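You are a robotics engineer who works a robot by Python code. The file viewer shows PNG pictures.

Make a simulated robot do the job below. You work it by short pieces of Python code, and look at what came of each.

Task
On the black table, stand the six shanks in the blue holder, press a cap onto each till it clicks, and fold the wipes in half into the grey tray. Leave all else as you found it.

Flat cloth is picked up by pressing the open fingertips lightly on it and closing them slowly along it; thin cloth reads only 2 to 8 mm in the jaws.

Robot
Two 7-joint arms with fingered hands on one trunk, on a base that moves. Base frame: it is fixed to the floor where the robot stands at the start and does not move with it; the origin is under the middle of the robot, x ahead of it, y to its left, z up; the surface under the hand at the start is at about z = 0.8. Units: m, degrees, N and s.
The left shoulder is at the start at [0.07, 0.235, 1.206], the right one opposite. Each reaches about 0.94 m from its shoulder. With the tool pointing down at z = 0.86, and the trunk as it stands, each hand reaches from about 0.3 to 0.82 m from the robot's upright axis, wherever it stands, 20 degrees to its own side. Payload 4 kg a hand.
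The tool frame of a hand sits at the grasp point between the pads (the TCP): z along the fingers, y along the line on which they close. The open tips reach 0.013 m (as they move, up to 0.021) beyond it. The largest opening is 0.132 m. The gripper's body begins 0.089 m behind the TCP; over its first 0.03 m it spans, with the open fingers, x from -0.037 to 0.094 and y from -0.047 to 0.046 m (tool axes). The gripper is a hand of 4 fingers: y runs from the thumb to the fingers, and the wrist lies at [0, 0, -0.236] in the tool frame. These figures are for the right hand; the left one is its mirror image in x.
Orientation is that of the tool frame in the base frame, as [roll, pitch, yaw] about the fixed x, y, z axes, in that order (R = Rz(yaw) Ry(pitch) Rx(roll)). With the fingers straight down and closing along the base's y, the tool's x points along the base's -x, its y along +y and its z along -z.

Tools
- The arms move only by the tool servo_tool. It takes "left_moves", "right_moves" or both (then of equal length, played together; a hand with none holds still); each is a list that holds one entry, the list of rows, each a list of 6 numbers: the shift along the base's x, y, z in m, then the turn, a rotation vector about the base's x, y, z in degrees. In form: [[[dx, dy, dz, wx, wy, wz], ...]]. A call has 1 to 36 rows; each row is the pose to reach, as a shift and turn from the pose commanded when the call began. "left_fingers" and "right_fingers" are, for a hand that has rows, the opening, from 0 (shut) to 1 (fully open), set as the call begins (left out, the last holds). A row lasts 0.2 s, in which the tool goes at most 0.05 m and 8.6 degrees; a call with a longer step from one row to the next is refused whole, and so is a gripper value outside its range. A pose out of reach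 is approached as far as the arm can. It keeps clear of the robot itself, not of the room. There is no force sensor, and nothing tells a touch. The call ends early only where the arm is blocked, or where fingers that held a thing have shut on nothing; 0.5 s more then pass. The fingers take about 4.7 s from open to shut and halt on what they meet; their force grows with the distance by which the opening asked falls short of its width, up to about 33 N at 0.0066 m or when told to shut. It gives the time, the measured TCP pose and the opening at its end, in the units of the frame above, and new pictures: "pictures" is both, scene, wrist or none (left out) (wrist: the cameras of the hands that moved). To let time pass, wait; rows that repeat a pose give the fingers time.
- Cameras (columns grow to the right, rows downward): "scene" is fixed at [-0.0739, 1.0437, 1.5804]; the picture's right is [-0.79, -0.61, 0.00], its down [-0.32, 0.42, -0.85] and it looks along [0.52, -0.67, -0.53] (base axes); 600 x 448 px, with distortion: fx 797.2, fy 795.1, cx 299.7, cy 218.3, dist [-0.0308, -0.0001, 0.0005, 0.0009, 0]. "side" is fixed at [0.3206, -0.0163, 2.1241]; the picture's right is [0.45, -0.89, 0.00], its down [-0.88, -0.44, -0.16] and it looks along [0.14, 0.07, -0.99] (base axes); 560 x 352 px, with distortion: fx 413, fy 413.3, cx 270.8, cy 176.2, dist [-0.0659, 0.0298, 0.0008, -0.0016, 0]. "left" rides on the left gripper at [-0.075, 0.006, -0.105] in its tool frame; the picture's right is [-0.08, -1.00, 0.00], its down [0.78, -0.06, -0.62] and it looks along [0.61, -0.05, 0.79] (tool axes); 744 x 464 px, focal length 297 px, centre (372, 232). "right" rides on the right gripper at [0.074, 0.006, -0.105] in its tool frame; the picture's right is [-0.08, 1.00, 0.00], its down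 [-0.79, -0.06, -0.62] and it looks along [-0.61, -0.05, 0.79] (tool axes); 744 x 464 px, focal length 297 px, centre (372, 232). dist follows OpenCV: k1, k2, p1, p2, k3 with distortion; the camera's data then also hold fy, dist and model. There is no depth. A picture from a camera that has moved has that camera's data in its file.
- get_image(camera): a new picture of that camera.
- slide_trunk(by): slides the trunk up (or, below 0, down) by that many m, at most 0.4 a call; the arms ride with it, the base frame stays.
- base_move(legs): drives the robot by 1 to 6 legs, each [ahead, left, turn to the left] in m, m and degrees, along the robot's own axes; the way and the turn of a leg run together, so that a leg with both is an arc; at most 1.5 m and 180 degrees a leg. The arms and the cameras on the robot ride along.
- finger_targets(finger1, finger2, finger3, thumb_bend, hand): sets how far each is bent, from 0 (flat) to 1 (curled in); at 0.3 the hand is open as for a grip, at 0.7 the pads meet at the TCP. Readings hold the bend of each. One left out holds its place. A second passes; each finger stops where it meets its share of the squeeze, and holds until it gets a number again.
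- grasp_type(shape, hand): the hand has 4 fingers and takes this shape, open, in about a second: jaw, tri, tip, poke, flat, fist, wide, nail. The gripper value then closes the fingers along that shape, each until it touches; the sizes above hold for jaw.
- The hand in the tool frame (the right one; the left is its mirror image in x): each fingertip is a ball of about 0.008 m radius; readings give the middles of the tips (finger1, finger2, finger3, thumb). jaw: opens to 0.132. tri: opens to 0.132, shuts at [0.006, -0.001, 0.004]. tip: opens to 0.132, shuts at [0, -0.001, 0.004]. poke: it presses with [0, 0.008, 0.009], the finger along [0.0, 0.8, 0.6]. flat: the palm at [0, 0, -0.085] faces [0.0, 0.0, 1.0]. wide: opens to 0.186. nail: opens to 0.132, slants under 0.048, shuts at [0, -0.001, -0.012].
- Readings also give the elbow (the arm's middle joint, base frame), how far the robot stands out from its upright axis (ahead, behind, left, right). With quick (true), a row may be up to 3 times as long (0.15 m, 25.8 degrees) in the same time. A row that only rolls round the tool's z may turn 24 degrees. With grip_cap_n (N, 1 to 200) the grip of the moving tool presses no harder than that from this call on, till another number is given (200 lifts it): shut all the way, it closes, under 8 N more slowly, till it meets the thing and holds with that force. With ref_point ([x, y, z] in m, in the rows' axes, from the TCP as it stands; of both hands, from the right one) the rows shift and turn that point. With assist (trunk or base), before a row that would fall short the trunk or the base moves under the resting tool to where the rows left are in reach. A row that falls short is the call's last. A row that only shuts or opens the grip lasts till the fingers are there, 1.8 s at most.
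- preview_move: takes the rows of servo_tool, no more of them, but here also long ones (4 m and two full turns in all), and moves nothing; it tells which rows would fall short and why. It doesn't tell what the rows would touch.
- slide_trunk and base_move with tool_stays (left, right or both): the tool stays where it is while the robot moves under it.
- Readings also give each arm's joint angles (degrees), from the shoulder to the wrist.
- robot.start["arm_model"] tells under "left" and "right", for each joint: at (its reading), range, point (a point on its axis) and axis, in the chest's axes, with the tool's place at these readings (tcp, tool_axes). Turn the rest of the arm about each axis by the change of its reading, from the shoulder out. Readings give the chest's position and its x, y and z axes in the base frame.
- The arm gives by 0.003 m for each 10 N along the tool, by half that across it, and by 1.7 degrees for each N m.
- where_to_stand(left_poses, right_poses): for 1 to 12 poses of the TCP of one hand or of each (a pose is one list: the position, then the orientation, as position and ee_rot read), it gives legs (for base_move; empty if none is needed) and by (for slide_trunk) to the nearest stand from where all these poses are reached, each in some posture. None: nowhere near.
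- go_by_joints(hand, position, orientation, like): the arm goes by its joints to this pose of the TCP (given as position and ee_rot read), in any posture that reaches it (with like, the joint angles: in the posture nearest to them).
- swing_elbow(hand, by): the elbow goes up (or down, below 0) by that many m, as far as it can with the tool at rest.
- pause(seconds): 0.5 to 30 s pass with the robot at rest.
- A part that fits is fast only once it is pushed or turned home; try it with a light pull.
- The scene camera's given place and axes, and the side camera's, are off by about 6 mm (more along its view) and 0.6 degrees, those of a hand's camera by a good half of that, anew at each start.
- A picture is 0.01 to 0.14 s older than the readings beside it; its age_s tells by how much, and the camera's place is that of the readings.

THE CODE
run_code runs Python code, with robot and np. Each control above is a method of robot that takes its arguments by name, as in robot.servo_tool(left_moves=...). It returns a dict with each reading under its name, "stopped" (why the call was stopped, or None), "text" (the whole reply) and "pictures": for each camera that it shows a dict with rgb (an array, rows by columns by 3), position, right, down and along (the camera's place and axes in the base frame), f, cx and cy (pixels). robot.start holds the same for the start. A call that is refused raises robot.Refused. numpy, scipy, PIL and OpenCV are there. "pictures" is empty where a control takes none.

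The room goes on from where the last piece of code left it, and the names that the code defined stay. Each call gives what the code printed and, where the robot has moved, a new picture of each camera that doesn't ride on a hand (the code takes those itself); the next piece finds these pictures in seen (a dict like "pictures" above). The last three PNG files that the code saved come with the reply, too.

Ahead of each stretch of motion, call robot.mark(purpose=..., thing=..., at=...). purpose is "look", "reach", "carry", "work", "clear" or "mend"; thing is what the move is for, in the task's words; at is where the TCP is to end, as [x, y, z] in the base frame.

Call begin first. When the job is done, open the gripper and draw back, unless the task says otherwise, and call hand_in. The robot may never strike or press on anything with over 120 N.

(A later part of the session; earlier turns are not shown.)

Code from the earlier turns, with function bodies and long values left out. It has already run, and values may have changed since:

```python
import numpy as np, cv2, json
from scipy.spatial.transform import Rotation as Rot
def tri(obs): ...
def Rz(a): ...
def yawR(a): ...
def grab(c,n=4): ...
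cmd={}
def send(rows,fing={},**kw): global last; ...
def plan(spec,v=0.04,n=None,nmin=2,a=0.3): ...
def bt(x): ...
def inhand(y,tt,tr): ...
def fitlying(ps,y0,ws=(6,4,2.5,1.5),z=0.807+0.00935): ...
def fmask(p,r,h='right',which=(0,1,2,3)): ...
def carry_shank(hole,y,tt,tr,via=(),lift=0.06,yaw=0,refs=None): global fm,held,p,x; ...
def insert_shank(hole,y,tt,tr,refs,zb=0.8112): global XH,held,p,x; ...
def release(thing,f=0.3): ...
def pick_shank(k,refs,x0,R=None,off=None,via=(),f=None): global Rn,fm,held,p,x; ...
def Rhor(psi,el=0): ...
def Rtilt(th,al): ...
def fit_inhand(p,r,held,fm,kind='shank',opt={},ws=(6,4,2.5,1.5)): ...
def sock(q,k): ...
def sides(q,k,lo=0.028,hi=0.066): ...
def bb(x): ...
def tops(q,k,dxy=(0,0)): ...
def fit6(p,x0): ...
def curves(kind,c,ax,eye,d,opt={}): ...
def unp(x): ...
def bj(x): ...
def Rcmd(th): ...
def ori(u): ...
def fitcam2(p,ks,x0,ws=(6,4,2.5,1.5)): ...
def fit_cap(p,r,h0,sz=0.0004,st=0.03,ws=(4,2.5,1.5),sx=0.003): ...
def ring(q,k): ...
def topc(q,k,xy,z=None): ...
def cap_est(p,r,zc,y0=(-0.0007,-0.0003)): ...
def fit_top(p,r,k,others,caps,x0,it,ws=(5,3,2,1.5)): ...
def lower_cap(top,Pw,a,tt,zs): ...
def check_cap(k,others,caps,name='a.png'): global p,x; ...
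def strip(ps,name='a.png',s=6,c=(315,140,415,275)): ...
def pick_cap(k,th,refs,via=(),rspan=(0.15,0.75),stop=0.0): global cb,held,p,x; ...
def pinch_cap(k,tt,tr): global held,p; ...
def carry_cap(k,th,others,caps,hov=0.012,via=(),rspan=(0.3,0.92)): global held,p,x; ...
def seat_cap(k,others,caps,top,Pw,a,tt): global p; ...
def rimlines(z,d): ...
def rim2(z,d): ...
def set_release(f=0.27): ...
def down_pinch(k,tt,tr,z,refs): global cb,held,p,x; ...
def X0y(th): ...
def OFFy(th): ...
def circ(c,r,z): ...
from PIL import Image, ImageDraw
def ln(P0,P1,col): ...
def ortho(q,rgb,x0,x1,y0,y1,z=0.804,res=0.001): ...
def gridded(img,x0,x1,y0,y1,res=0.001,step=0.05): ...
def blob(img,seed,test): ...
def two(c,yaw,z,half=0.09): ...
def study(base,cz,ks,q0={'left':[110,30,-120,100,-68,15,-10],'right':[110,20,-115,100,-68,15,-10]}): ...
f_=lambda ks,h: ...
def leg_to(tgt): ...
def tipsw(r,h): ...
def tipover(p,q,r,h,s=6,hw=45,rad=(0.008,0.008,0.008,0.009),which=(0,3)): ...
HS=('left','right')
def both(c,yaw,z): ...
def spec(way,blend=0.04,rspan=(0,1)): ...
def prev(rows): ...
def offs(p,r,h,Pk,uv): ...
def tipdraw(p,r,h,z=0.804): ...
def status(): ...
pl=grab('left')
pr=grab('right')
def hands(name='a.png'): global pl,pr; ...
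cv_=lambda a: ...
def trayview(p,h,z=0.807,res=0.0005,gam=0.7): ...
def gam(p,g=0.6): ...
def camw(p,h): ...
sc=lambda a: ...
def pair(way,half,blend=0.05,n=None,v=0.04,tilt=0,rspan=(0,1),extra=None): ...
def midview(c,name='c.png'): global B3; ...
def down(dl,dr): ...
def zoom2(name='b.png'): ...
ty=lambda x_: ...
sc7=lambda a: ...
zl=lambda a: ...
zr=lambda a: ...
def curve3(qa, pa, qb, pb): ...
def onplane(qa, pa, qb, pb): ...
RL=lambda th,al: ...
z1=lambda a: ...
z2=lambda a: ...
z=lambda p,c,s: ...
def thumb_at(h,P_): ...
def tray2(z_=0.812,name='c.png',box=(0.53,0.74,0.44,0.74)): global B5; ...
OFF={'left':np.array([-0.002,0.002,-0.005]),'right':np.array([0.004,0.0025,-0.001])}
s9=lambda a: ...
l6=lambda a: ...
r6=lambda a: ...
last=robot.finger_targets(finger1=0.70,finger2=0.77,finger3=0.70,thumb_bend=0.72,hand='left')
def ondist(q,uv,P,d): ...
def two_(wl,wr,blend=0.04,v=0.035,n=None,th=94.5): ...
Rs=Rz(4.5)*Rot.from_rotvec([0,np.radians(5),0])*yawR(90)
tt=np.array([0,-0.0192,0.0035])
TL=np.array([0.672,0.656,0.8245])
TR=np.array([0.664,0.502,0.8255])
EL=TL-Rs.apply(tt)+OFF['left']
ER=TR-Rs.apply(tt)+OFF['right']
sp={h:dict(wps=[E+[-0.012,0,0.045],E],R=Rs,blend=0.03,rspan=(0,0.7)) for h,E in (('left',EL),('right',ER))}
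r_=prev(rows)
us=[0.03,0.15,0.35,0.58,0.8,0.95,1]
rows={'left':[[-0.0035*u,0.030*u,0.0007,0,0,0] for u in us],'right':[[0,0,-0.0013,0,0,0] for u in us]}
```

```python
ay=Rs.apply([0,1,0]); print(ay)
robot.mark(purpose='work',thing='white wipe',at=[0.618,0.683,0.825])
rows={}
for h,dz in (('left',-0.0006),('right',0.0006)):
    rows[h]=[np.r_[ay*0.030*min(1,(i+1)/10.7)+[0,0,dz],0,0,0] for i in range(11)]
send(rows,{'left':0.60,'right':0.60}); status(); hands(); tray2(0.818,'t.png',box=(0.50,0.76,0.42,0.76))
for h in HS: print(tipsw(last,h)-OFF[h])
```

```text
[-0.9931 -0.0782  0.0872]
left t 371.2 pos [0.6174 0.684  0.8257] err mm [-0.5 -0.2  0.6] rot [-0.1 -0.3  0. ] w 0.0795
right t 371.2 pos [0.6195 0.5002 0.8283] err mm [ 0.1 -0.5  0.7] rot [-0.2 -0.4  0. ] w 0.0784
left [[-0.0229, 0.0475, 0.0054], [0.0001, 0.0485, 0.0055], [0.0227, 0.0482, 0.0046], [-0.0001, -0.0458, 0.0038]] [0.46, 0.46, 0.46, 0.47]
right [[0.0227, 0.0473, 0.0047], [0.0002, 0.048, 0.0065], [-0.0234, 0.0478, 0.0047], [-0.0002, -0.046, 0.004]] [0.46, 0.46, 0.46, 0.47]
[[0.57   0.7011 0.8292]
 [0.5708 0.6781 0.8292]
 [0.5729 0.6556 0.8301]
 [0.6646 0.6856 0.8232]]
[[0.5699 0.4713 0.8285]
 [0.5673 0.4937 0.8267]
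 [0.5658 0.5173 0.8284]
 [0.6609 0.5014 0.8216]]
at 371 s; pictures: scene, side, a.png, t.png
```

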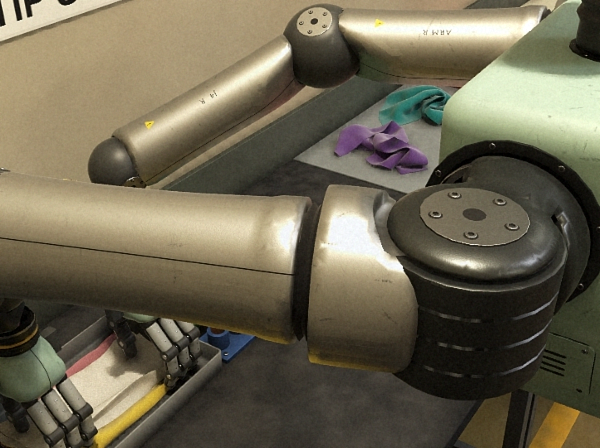

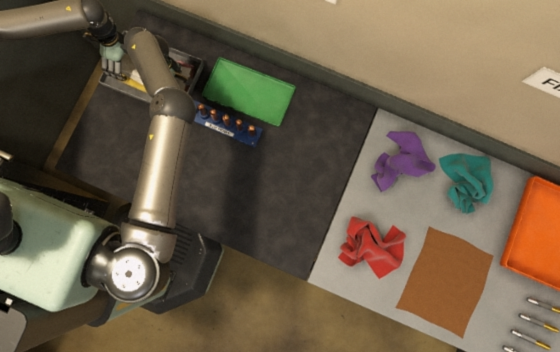

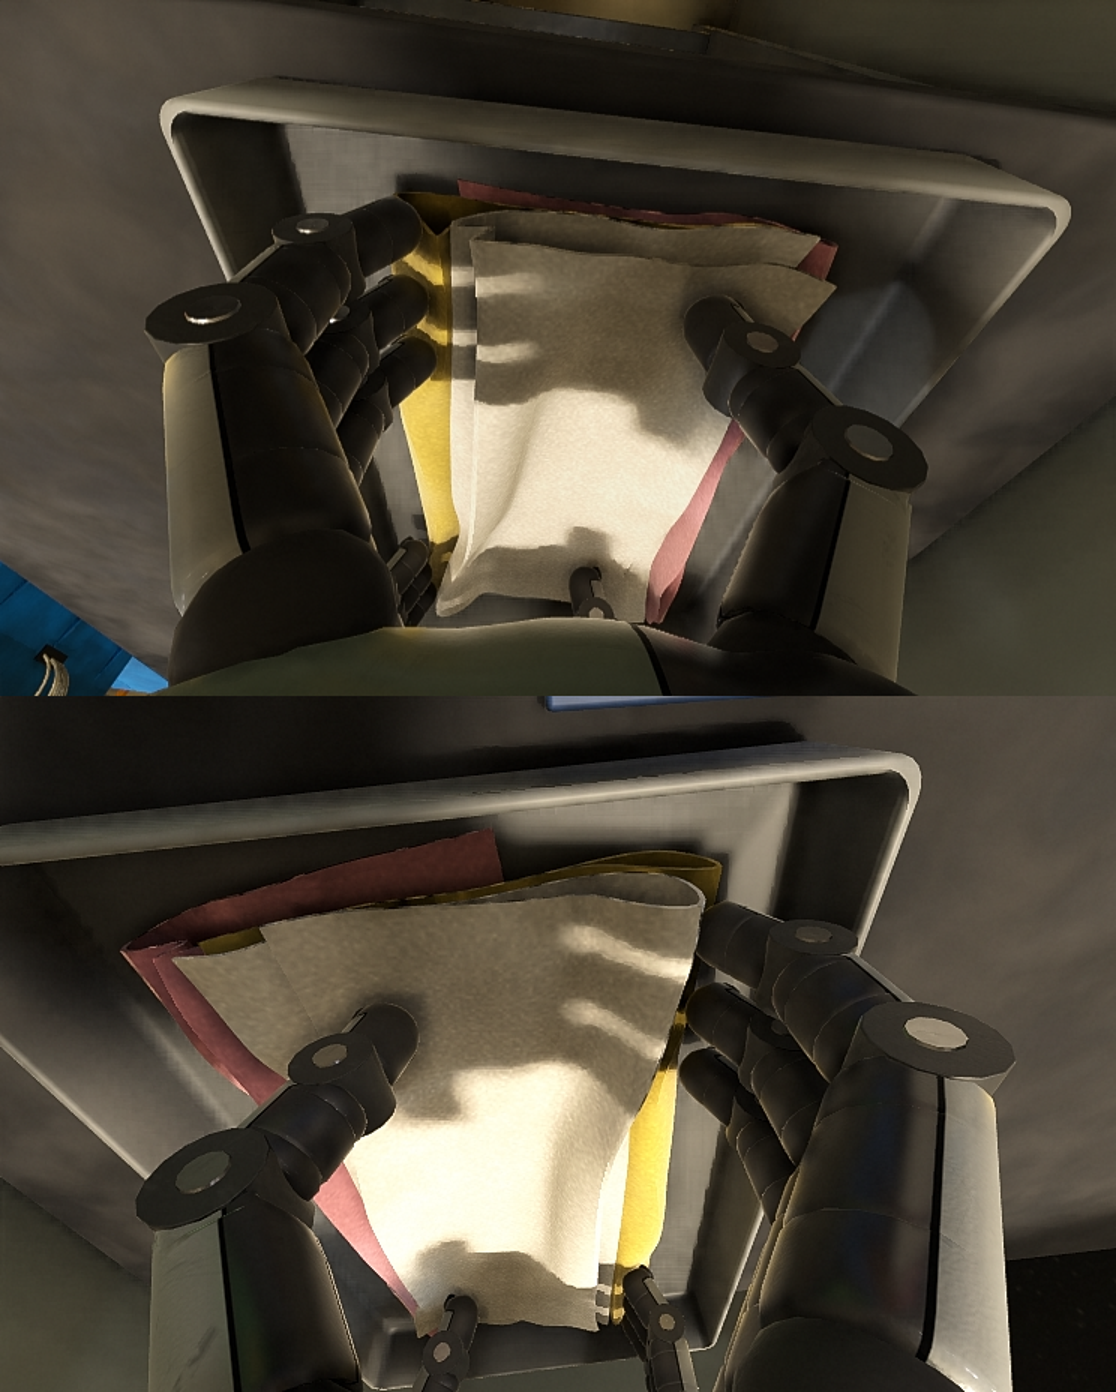

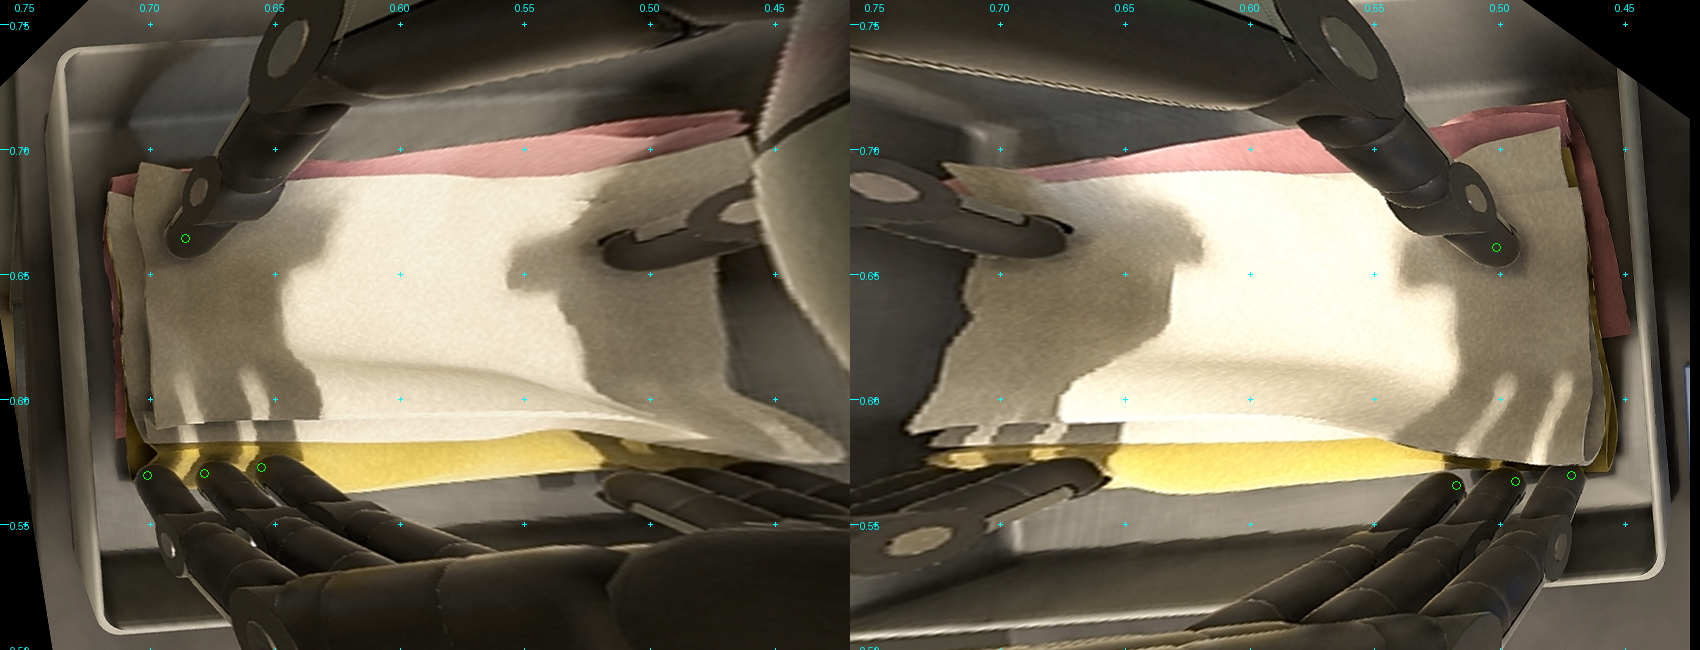

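```python
robot.mark(purpose='clear',thing='white wipe',at=[0.46,0.58,1.0])
sp={}
for h,E in (('left',(0.46,0.69,1.0)),('right',(0.46,0.47,1.0))):
    p0=cmd[h][0]
    sp[h]=dict(wps=[p0+[0,0,0.045],p0+[-0.02,0,0.12],np.array(E)],R=yawR(94.5),blend=0.05,rspan=(0.2,1))
rows=plan(sp,v=0.04)
print(len(rows['left'])); print(np.array(rows['right'])[:,:3].round(3))
r_=prev(rows)
if 'every row is in reach' in r_['text']:
    send(rows,{'left':1.0,'right':1.0}); status(); hands(); tray2(0.820,'t.png',box=(0.50,0.76,0.42,0.76))
```

```text
9
[[-0.     0.     0.011]
 [-0.002  0.     0.039]
 [-0.008  0.     0.076]
 [-0.025 -0.002  0.11 ]
 [-0.054 -0.008  0.132]
 [-0.089 -0.015  0.146]
 [-0.123 -0.023  0.159]
 [-0.15  -0.029  0.169]
 [-0.159 -0.031  0.172]]
every row is in reach
left fingertips at the last pose, as now bent (base frame): [[0.41, 0.709, 0.995], [0.412, 0.686, 0.995], [0.414, 0.663, 0.995], [0.506, 0.693, 0.996]]
right fingertips at the last pose, as now bent (base frame): [[0.415, 0.443, 0.994], [0.412, 0.466, 0.993], [0.41, 0.489, 0.994], [0.505, 0.473, 0.996]]
left t 374.0 pos [0.4595 0.6906 1.0002] err mm [-0.5  0.6  0.2] rot [-0.1 -0.2  0.1] w 0.1316
right t 374.0 pos [0.4598 0.4702 0.9994] err mm [-0.2  0.2 -0.6] rot [-0.2 -0.1 -0.1] w 0.1319
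left [[-0.0232, 0.0745, 0.0047], [0.0012, 0.0736, 0.0051], [0.023, 0.073, 0.0051], [-0.0002, -0.0757, 0.0043]] [0.3, 0.3, 0.3, 0.25]
right [[0.0228, 0.0737, 0.0056], [-0.0002, 0.0741, 0.0063], [-0.023, 0.0745, 0.0052], [0.0, -0.0768, 0.0036]] [0.3, 0.29, 0.3, 0.27]
at 374 s; pictures: scene, side, a.png, t.png
```

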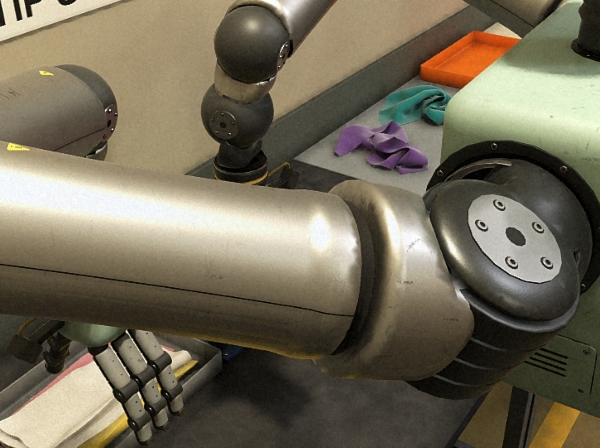

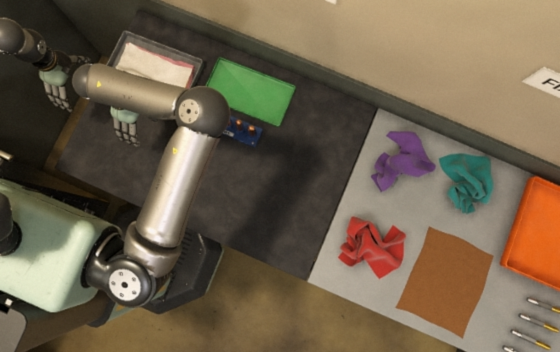

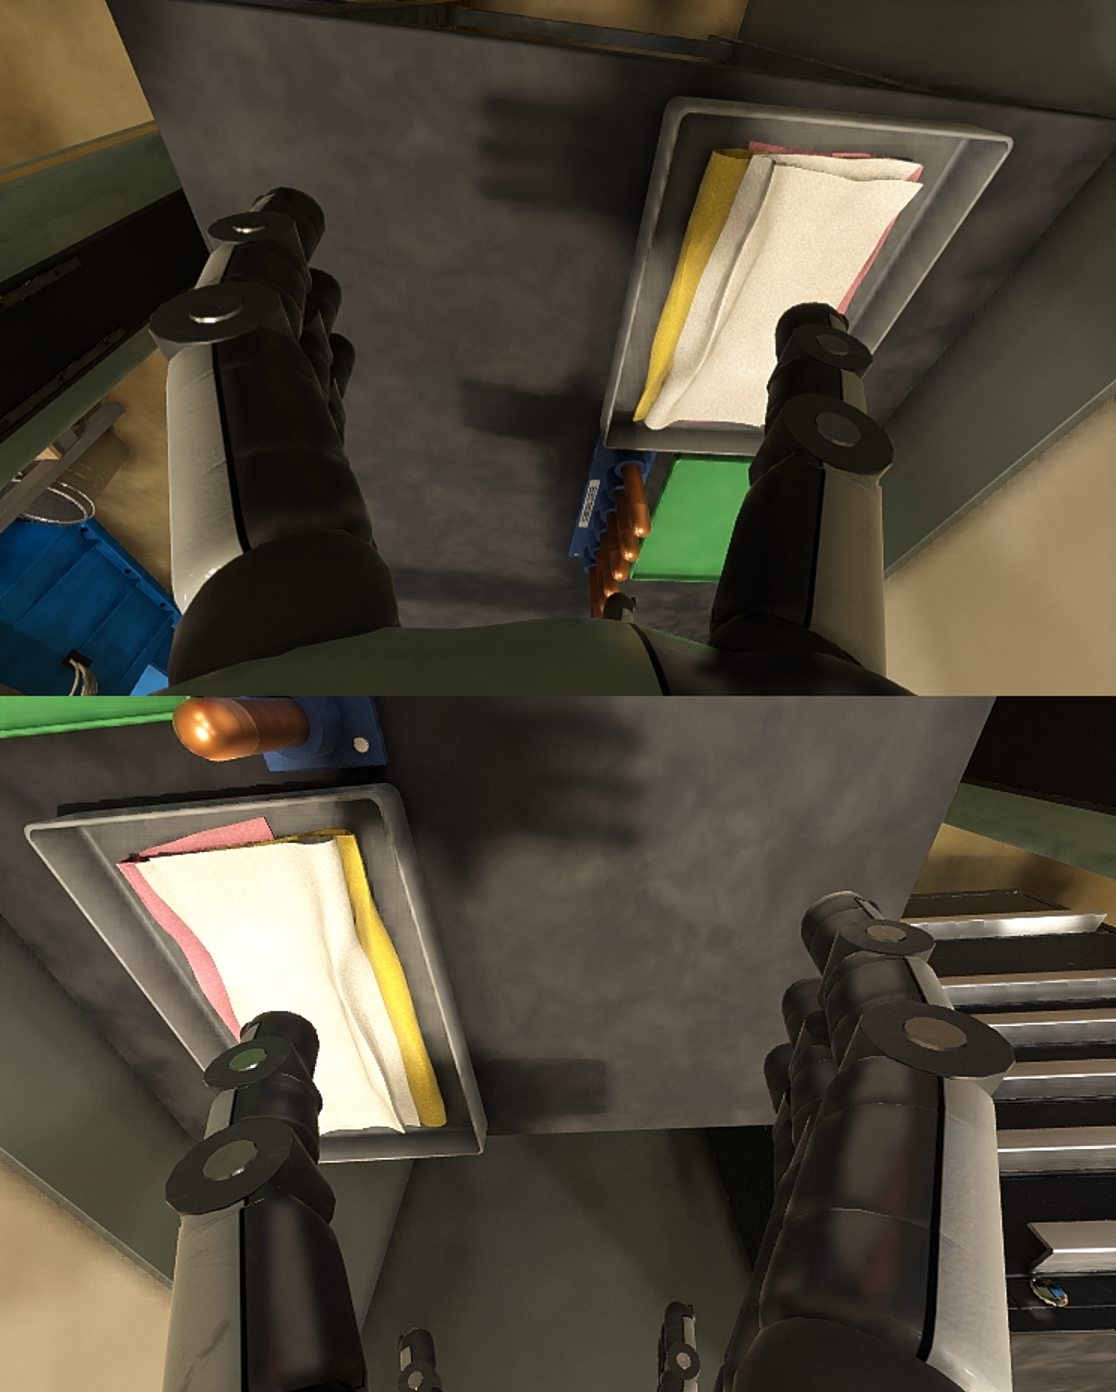

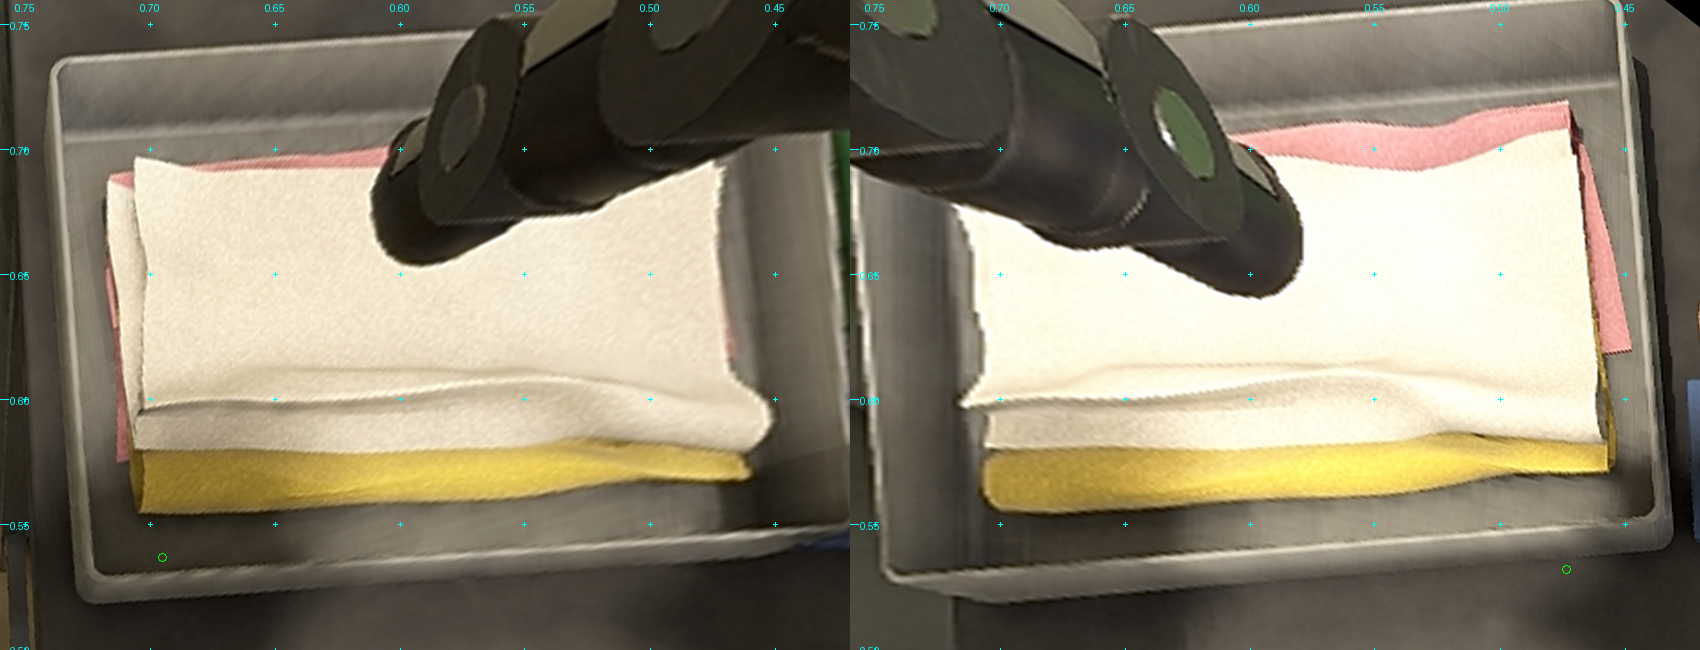

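```python
p0=robot.start['pictures']['side']['rgb']; p1=grab('side')['rgb']
Image.fromarray(np.vstack([p0,p1])).resize((1120,1408),Image.BICUBIC).save('s.png')
a_=Image.fromarray(gam(pl,0.7)['rgb']).crop((365,285,465,425)).resize((800,1120),Image.BICUBIC)
ql=camw(pl,'left'); qr=camw(pr,'right')
print('H1 cap top (tri)',tri([(ql,(641/1.5,531/1.5)),(qr,(196/1.5,(729-696)/1.5))]))
b_=Image.fromarray(gam(pr,0.7)['rgb']).crop((100,0,270,70)).resize((800,330),Image.BICUBIC)
c_=Image.new('RGB',(1600,1120)); c_.paste(a_,(0,0)); c_.paste(b_,(800,0))
c_.paste(Image.fromarray(p1).crop((100,20,310,160)).resize((800,533),Image.BICUBIC),(800,400)); c_.save('b.png')
```

```text
H1 cap top (tri) (array([0.5826, 0.4035, 0.9004]), [0.0016, 0.0016])
at 374 s; pictures: s.png, b.png
```

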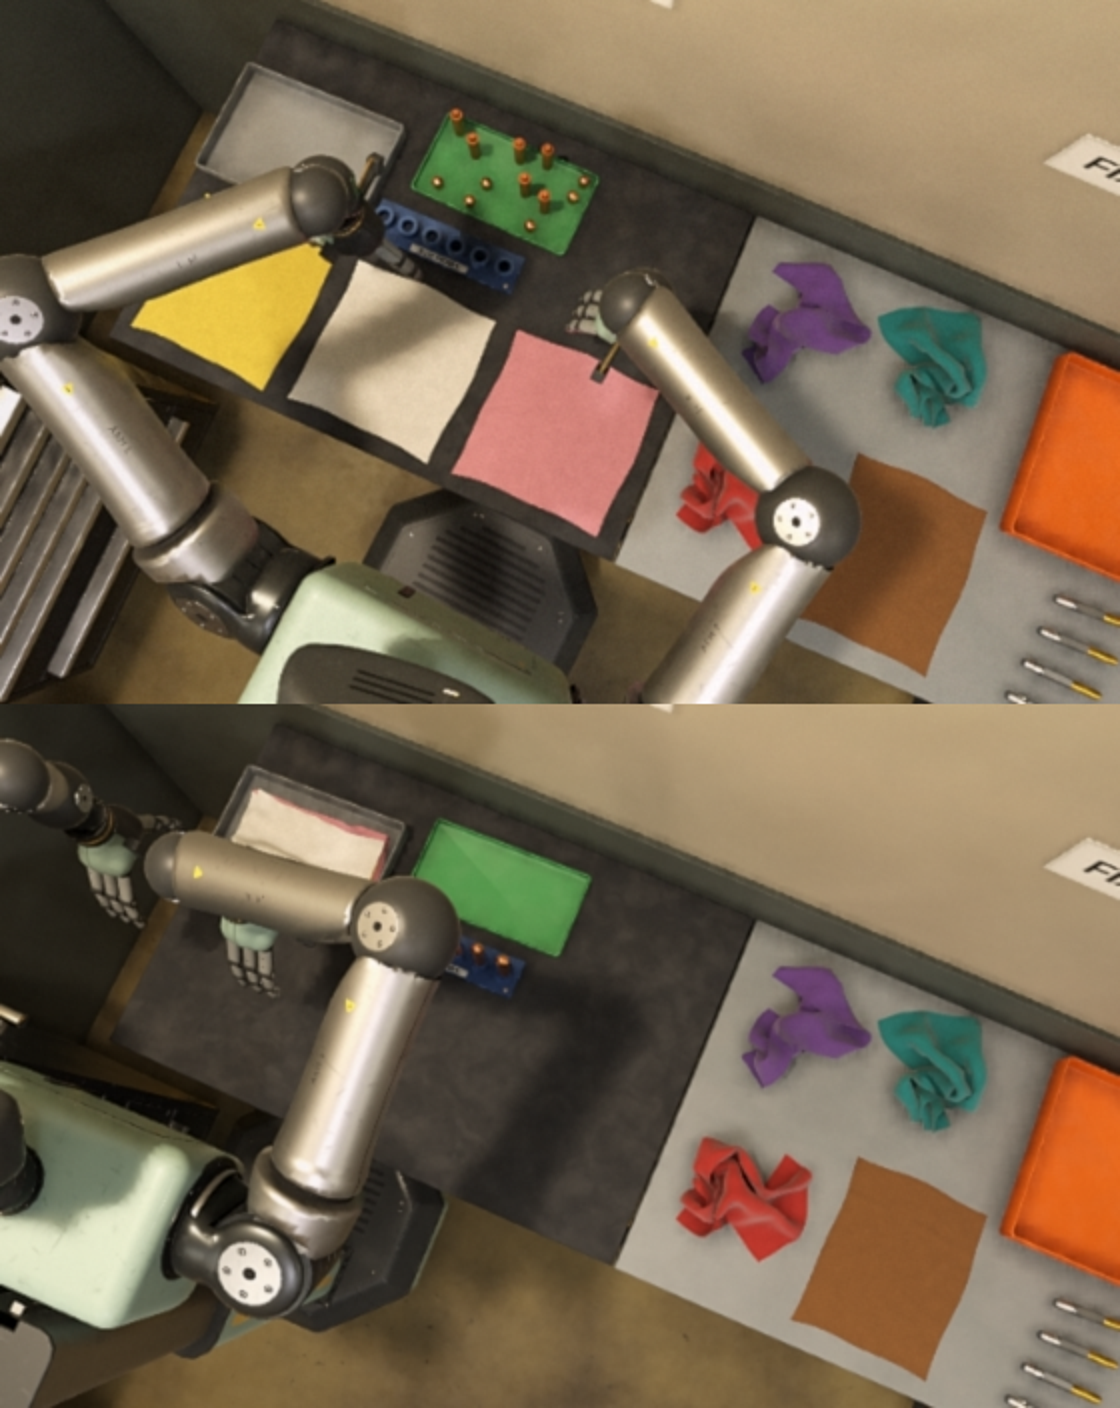

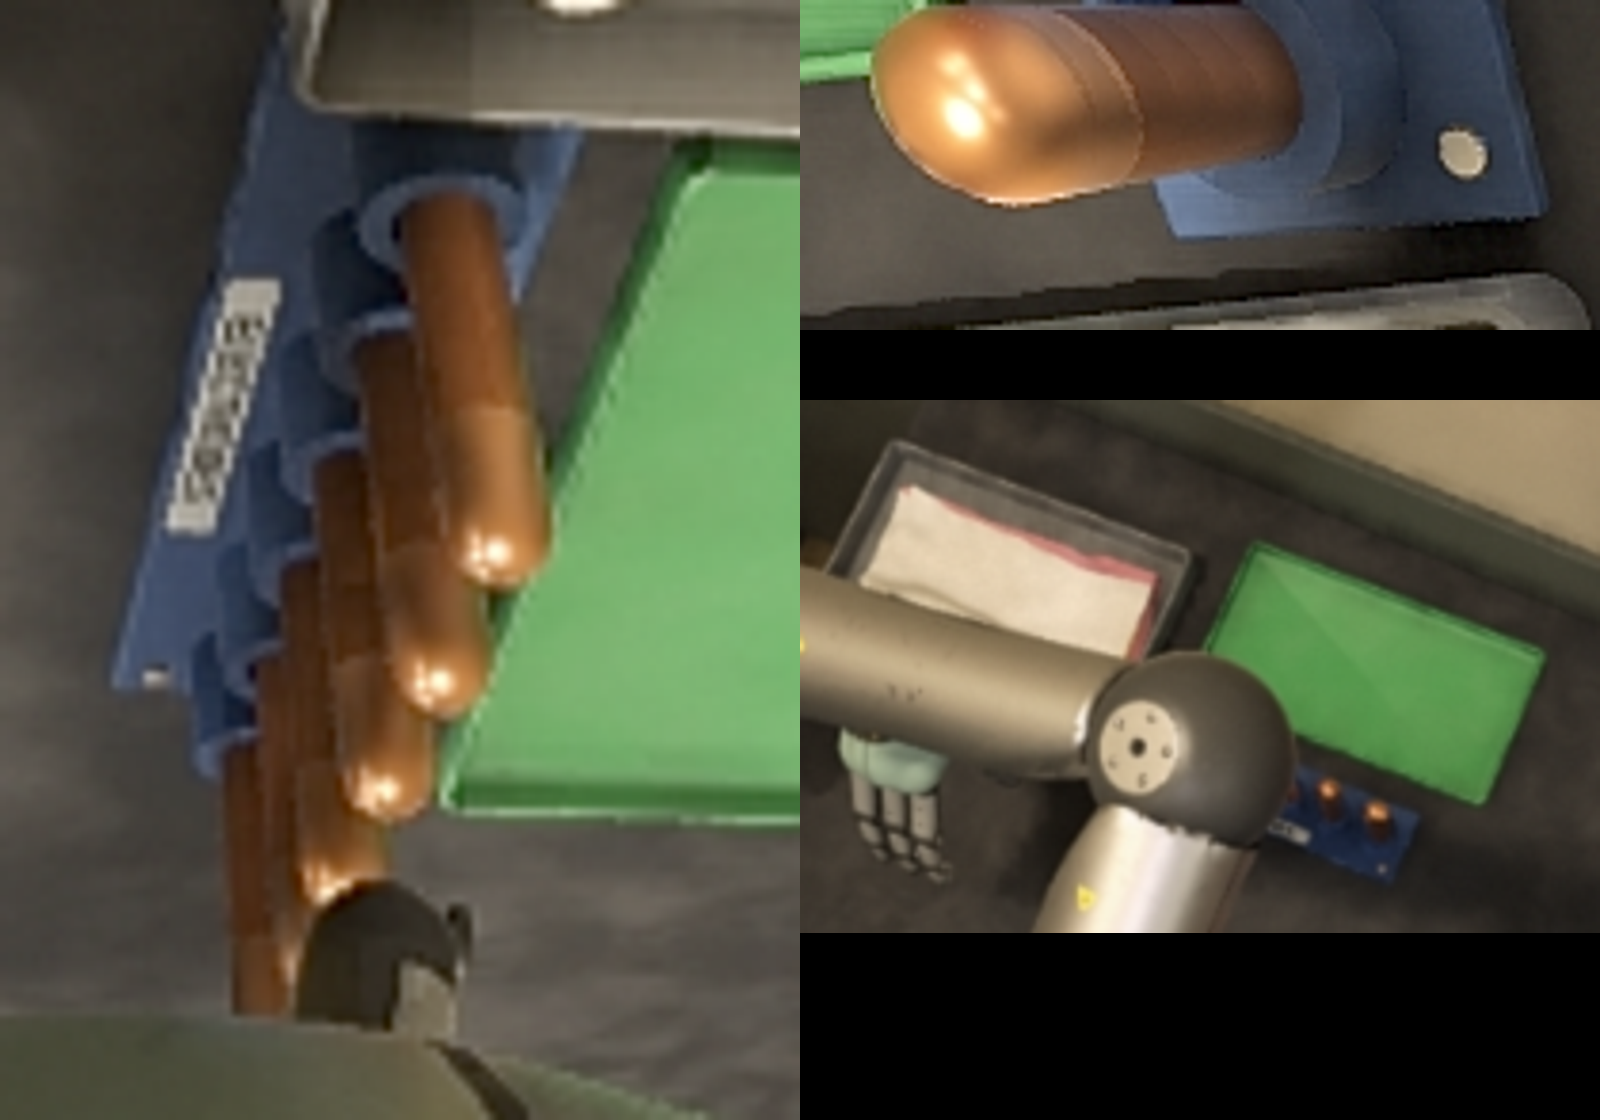

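Request:
hand_in()

```text
Handed in.
```

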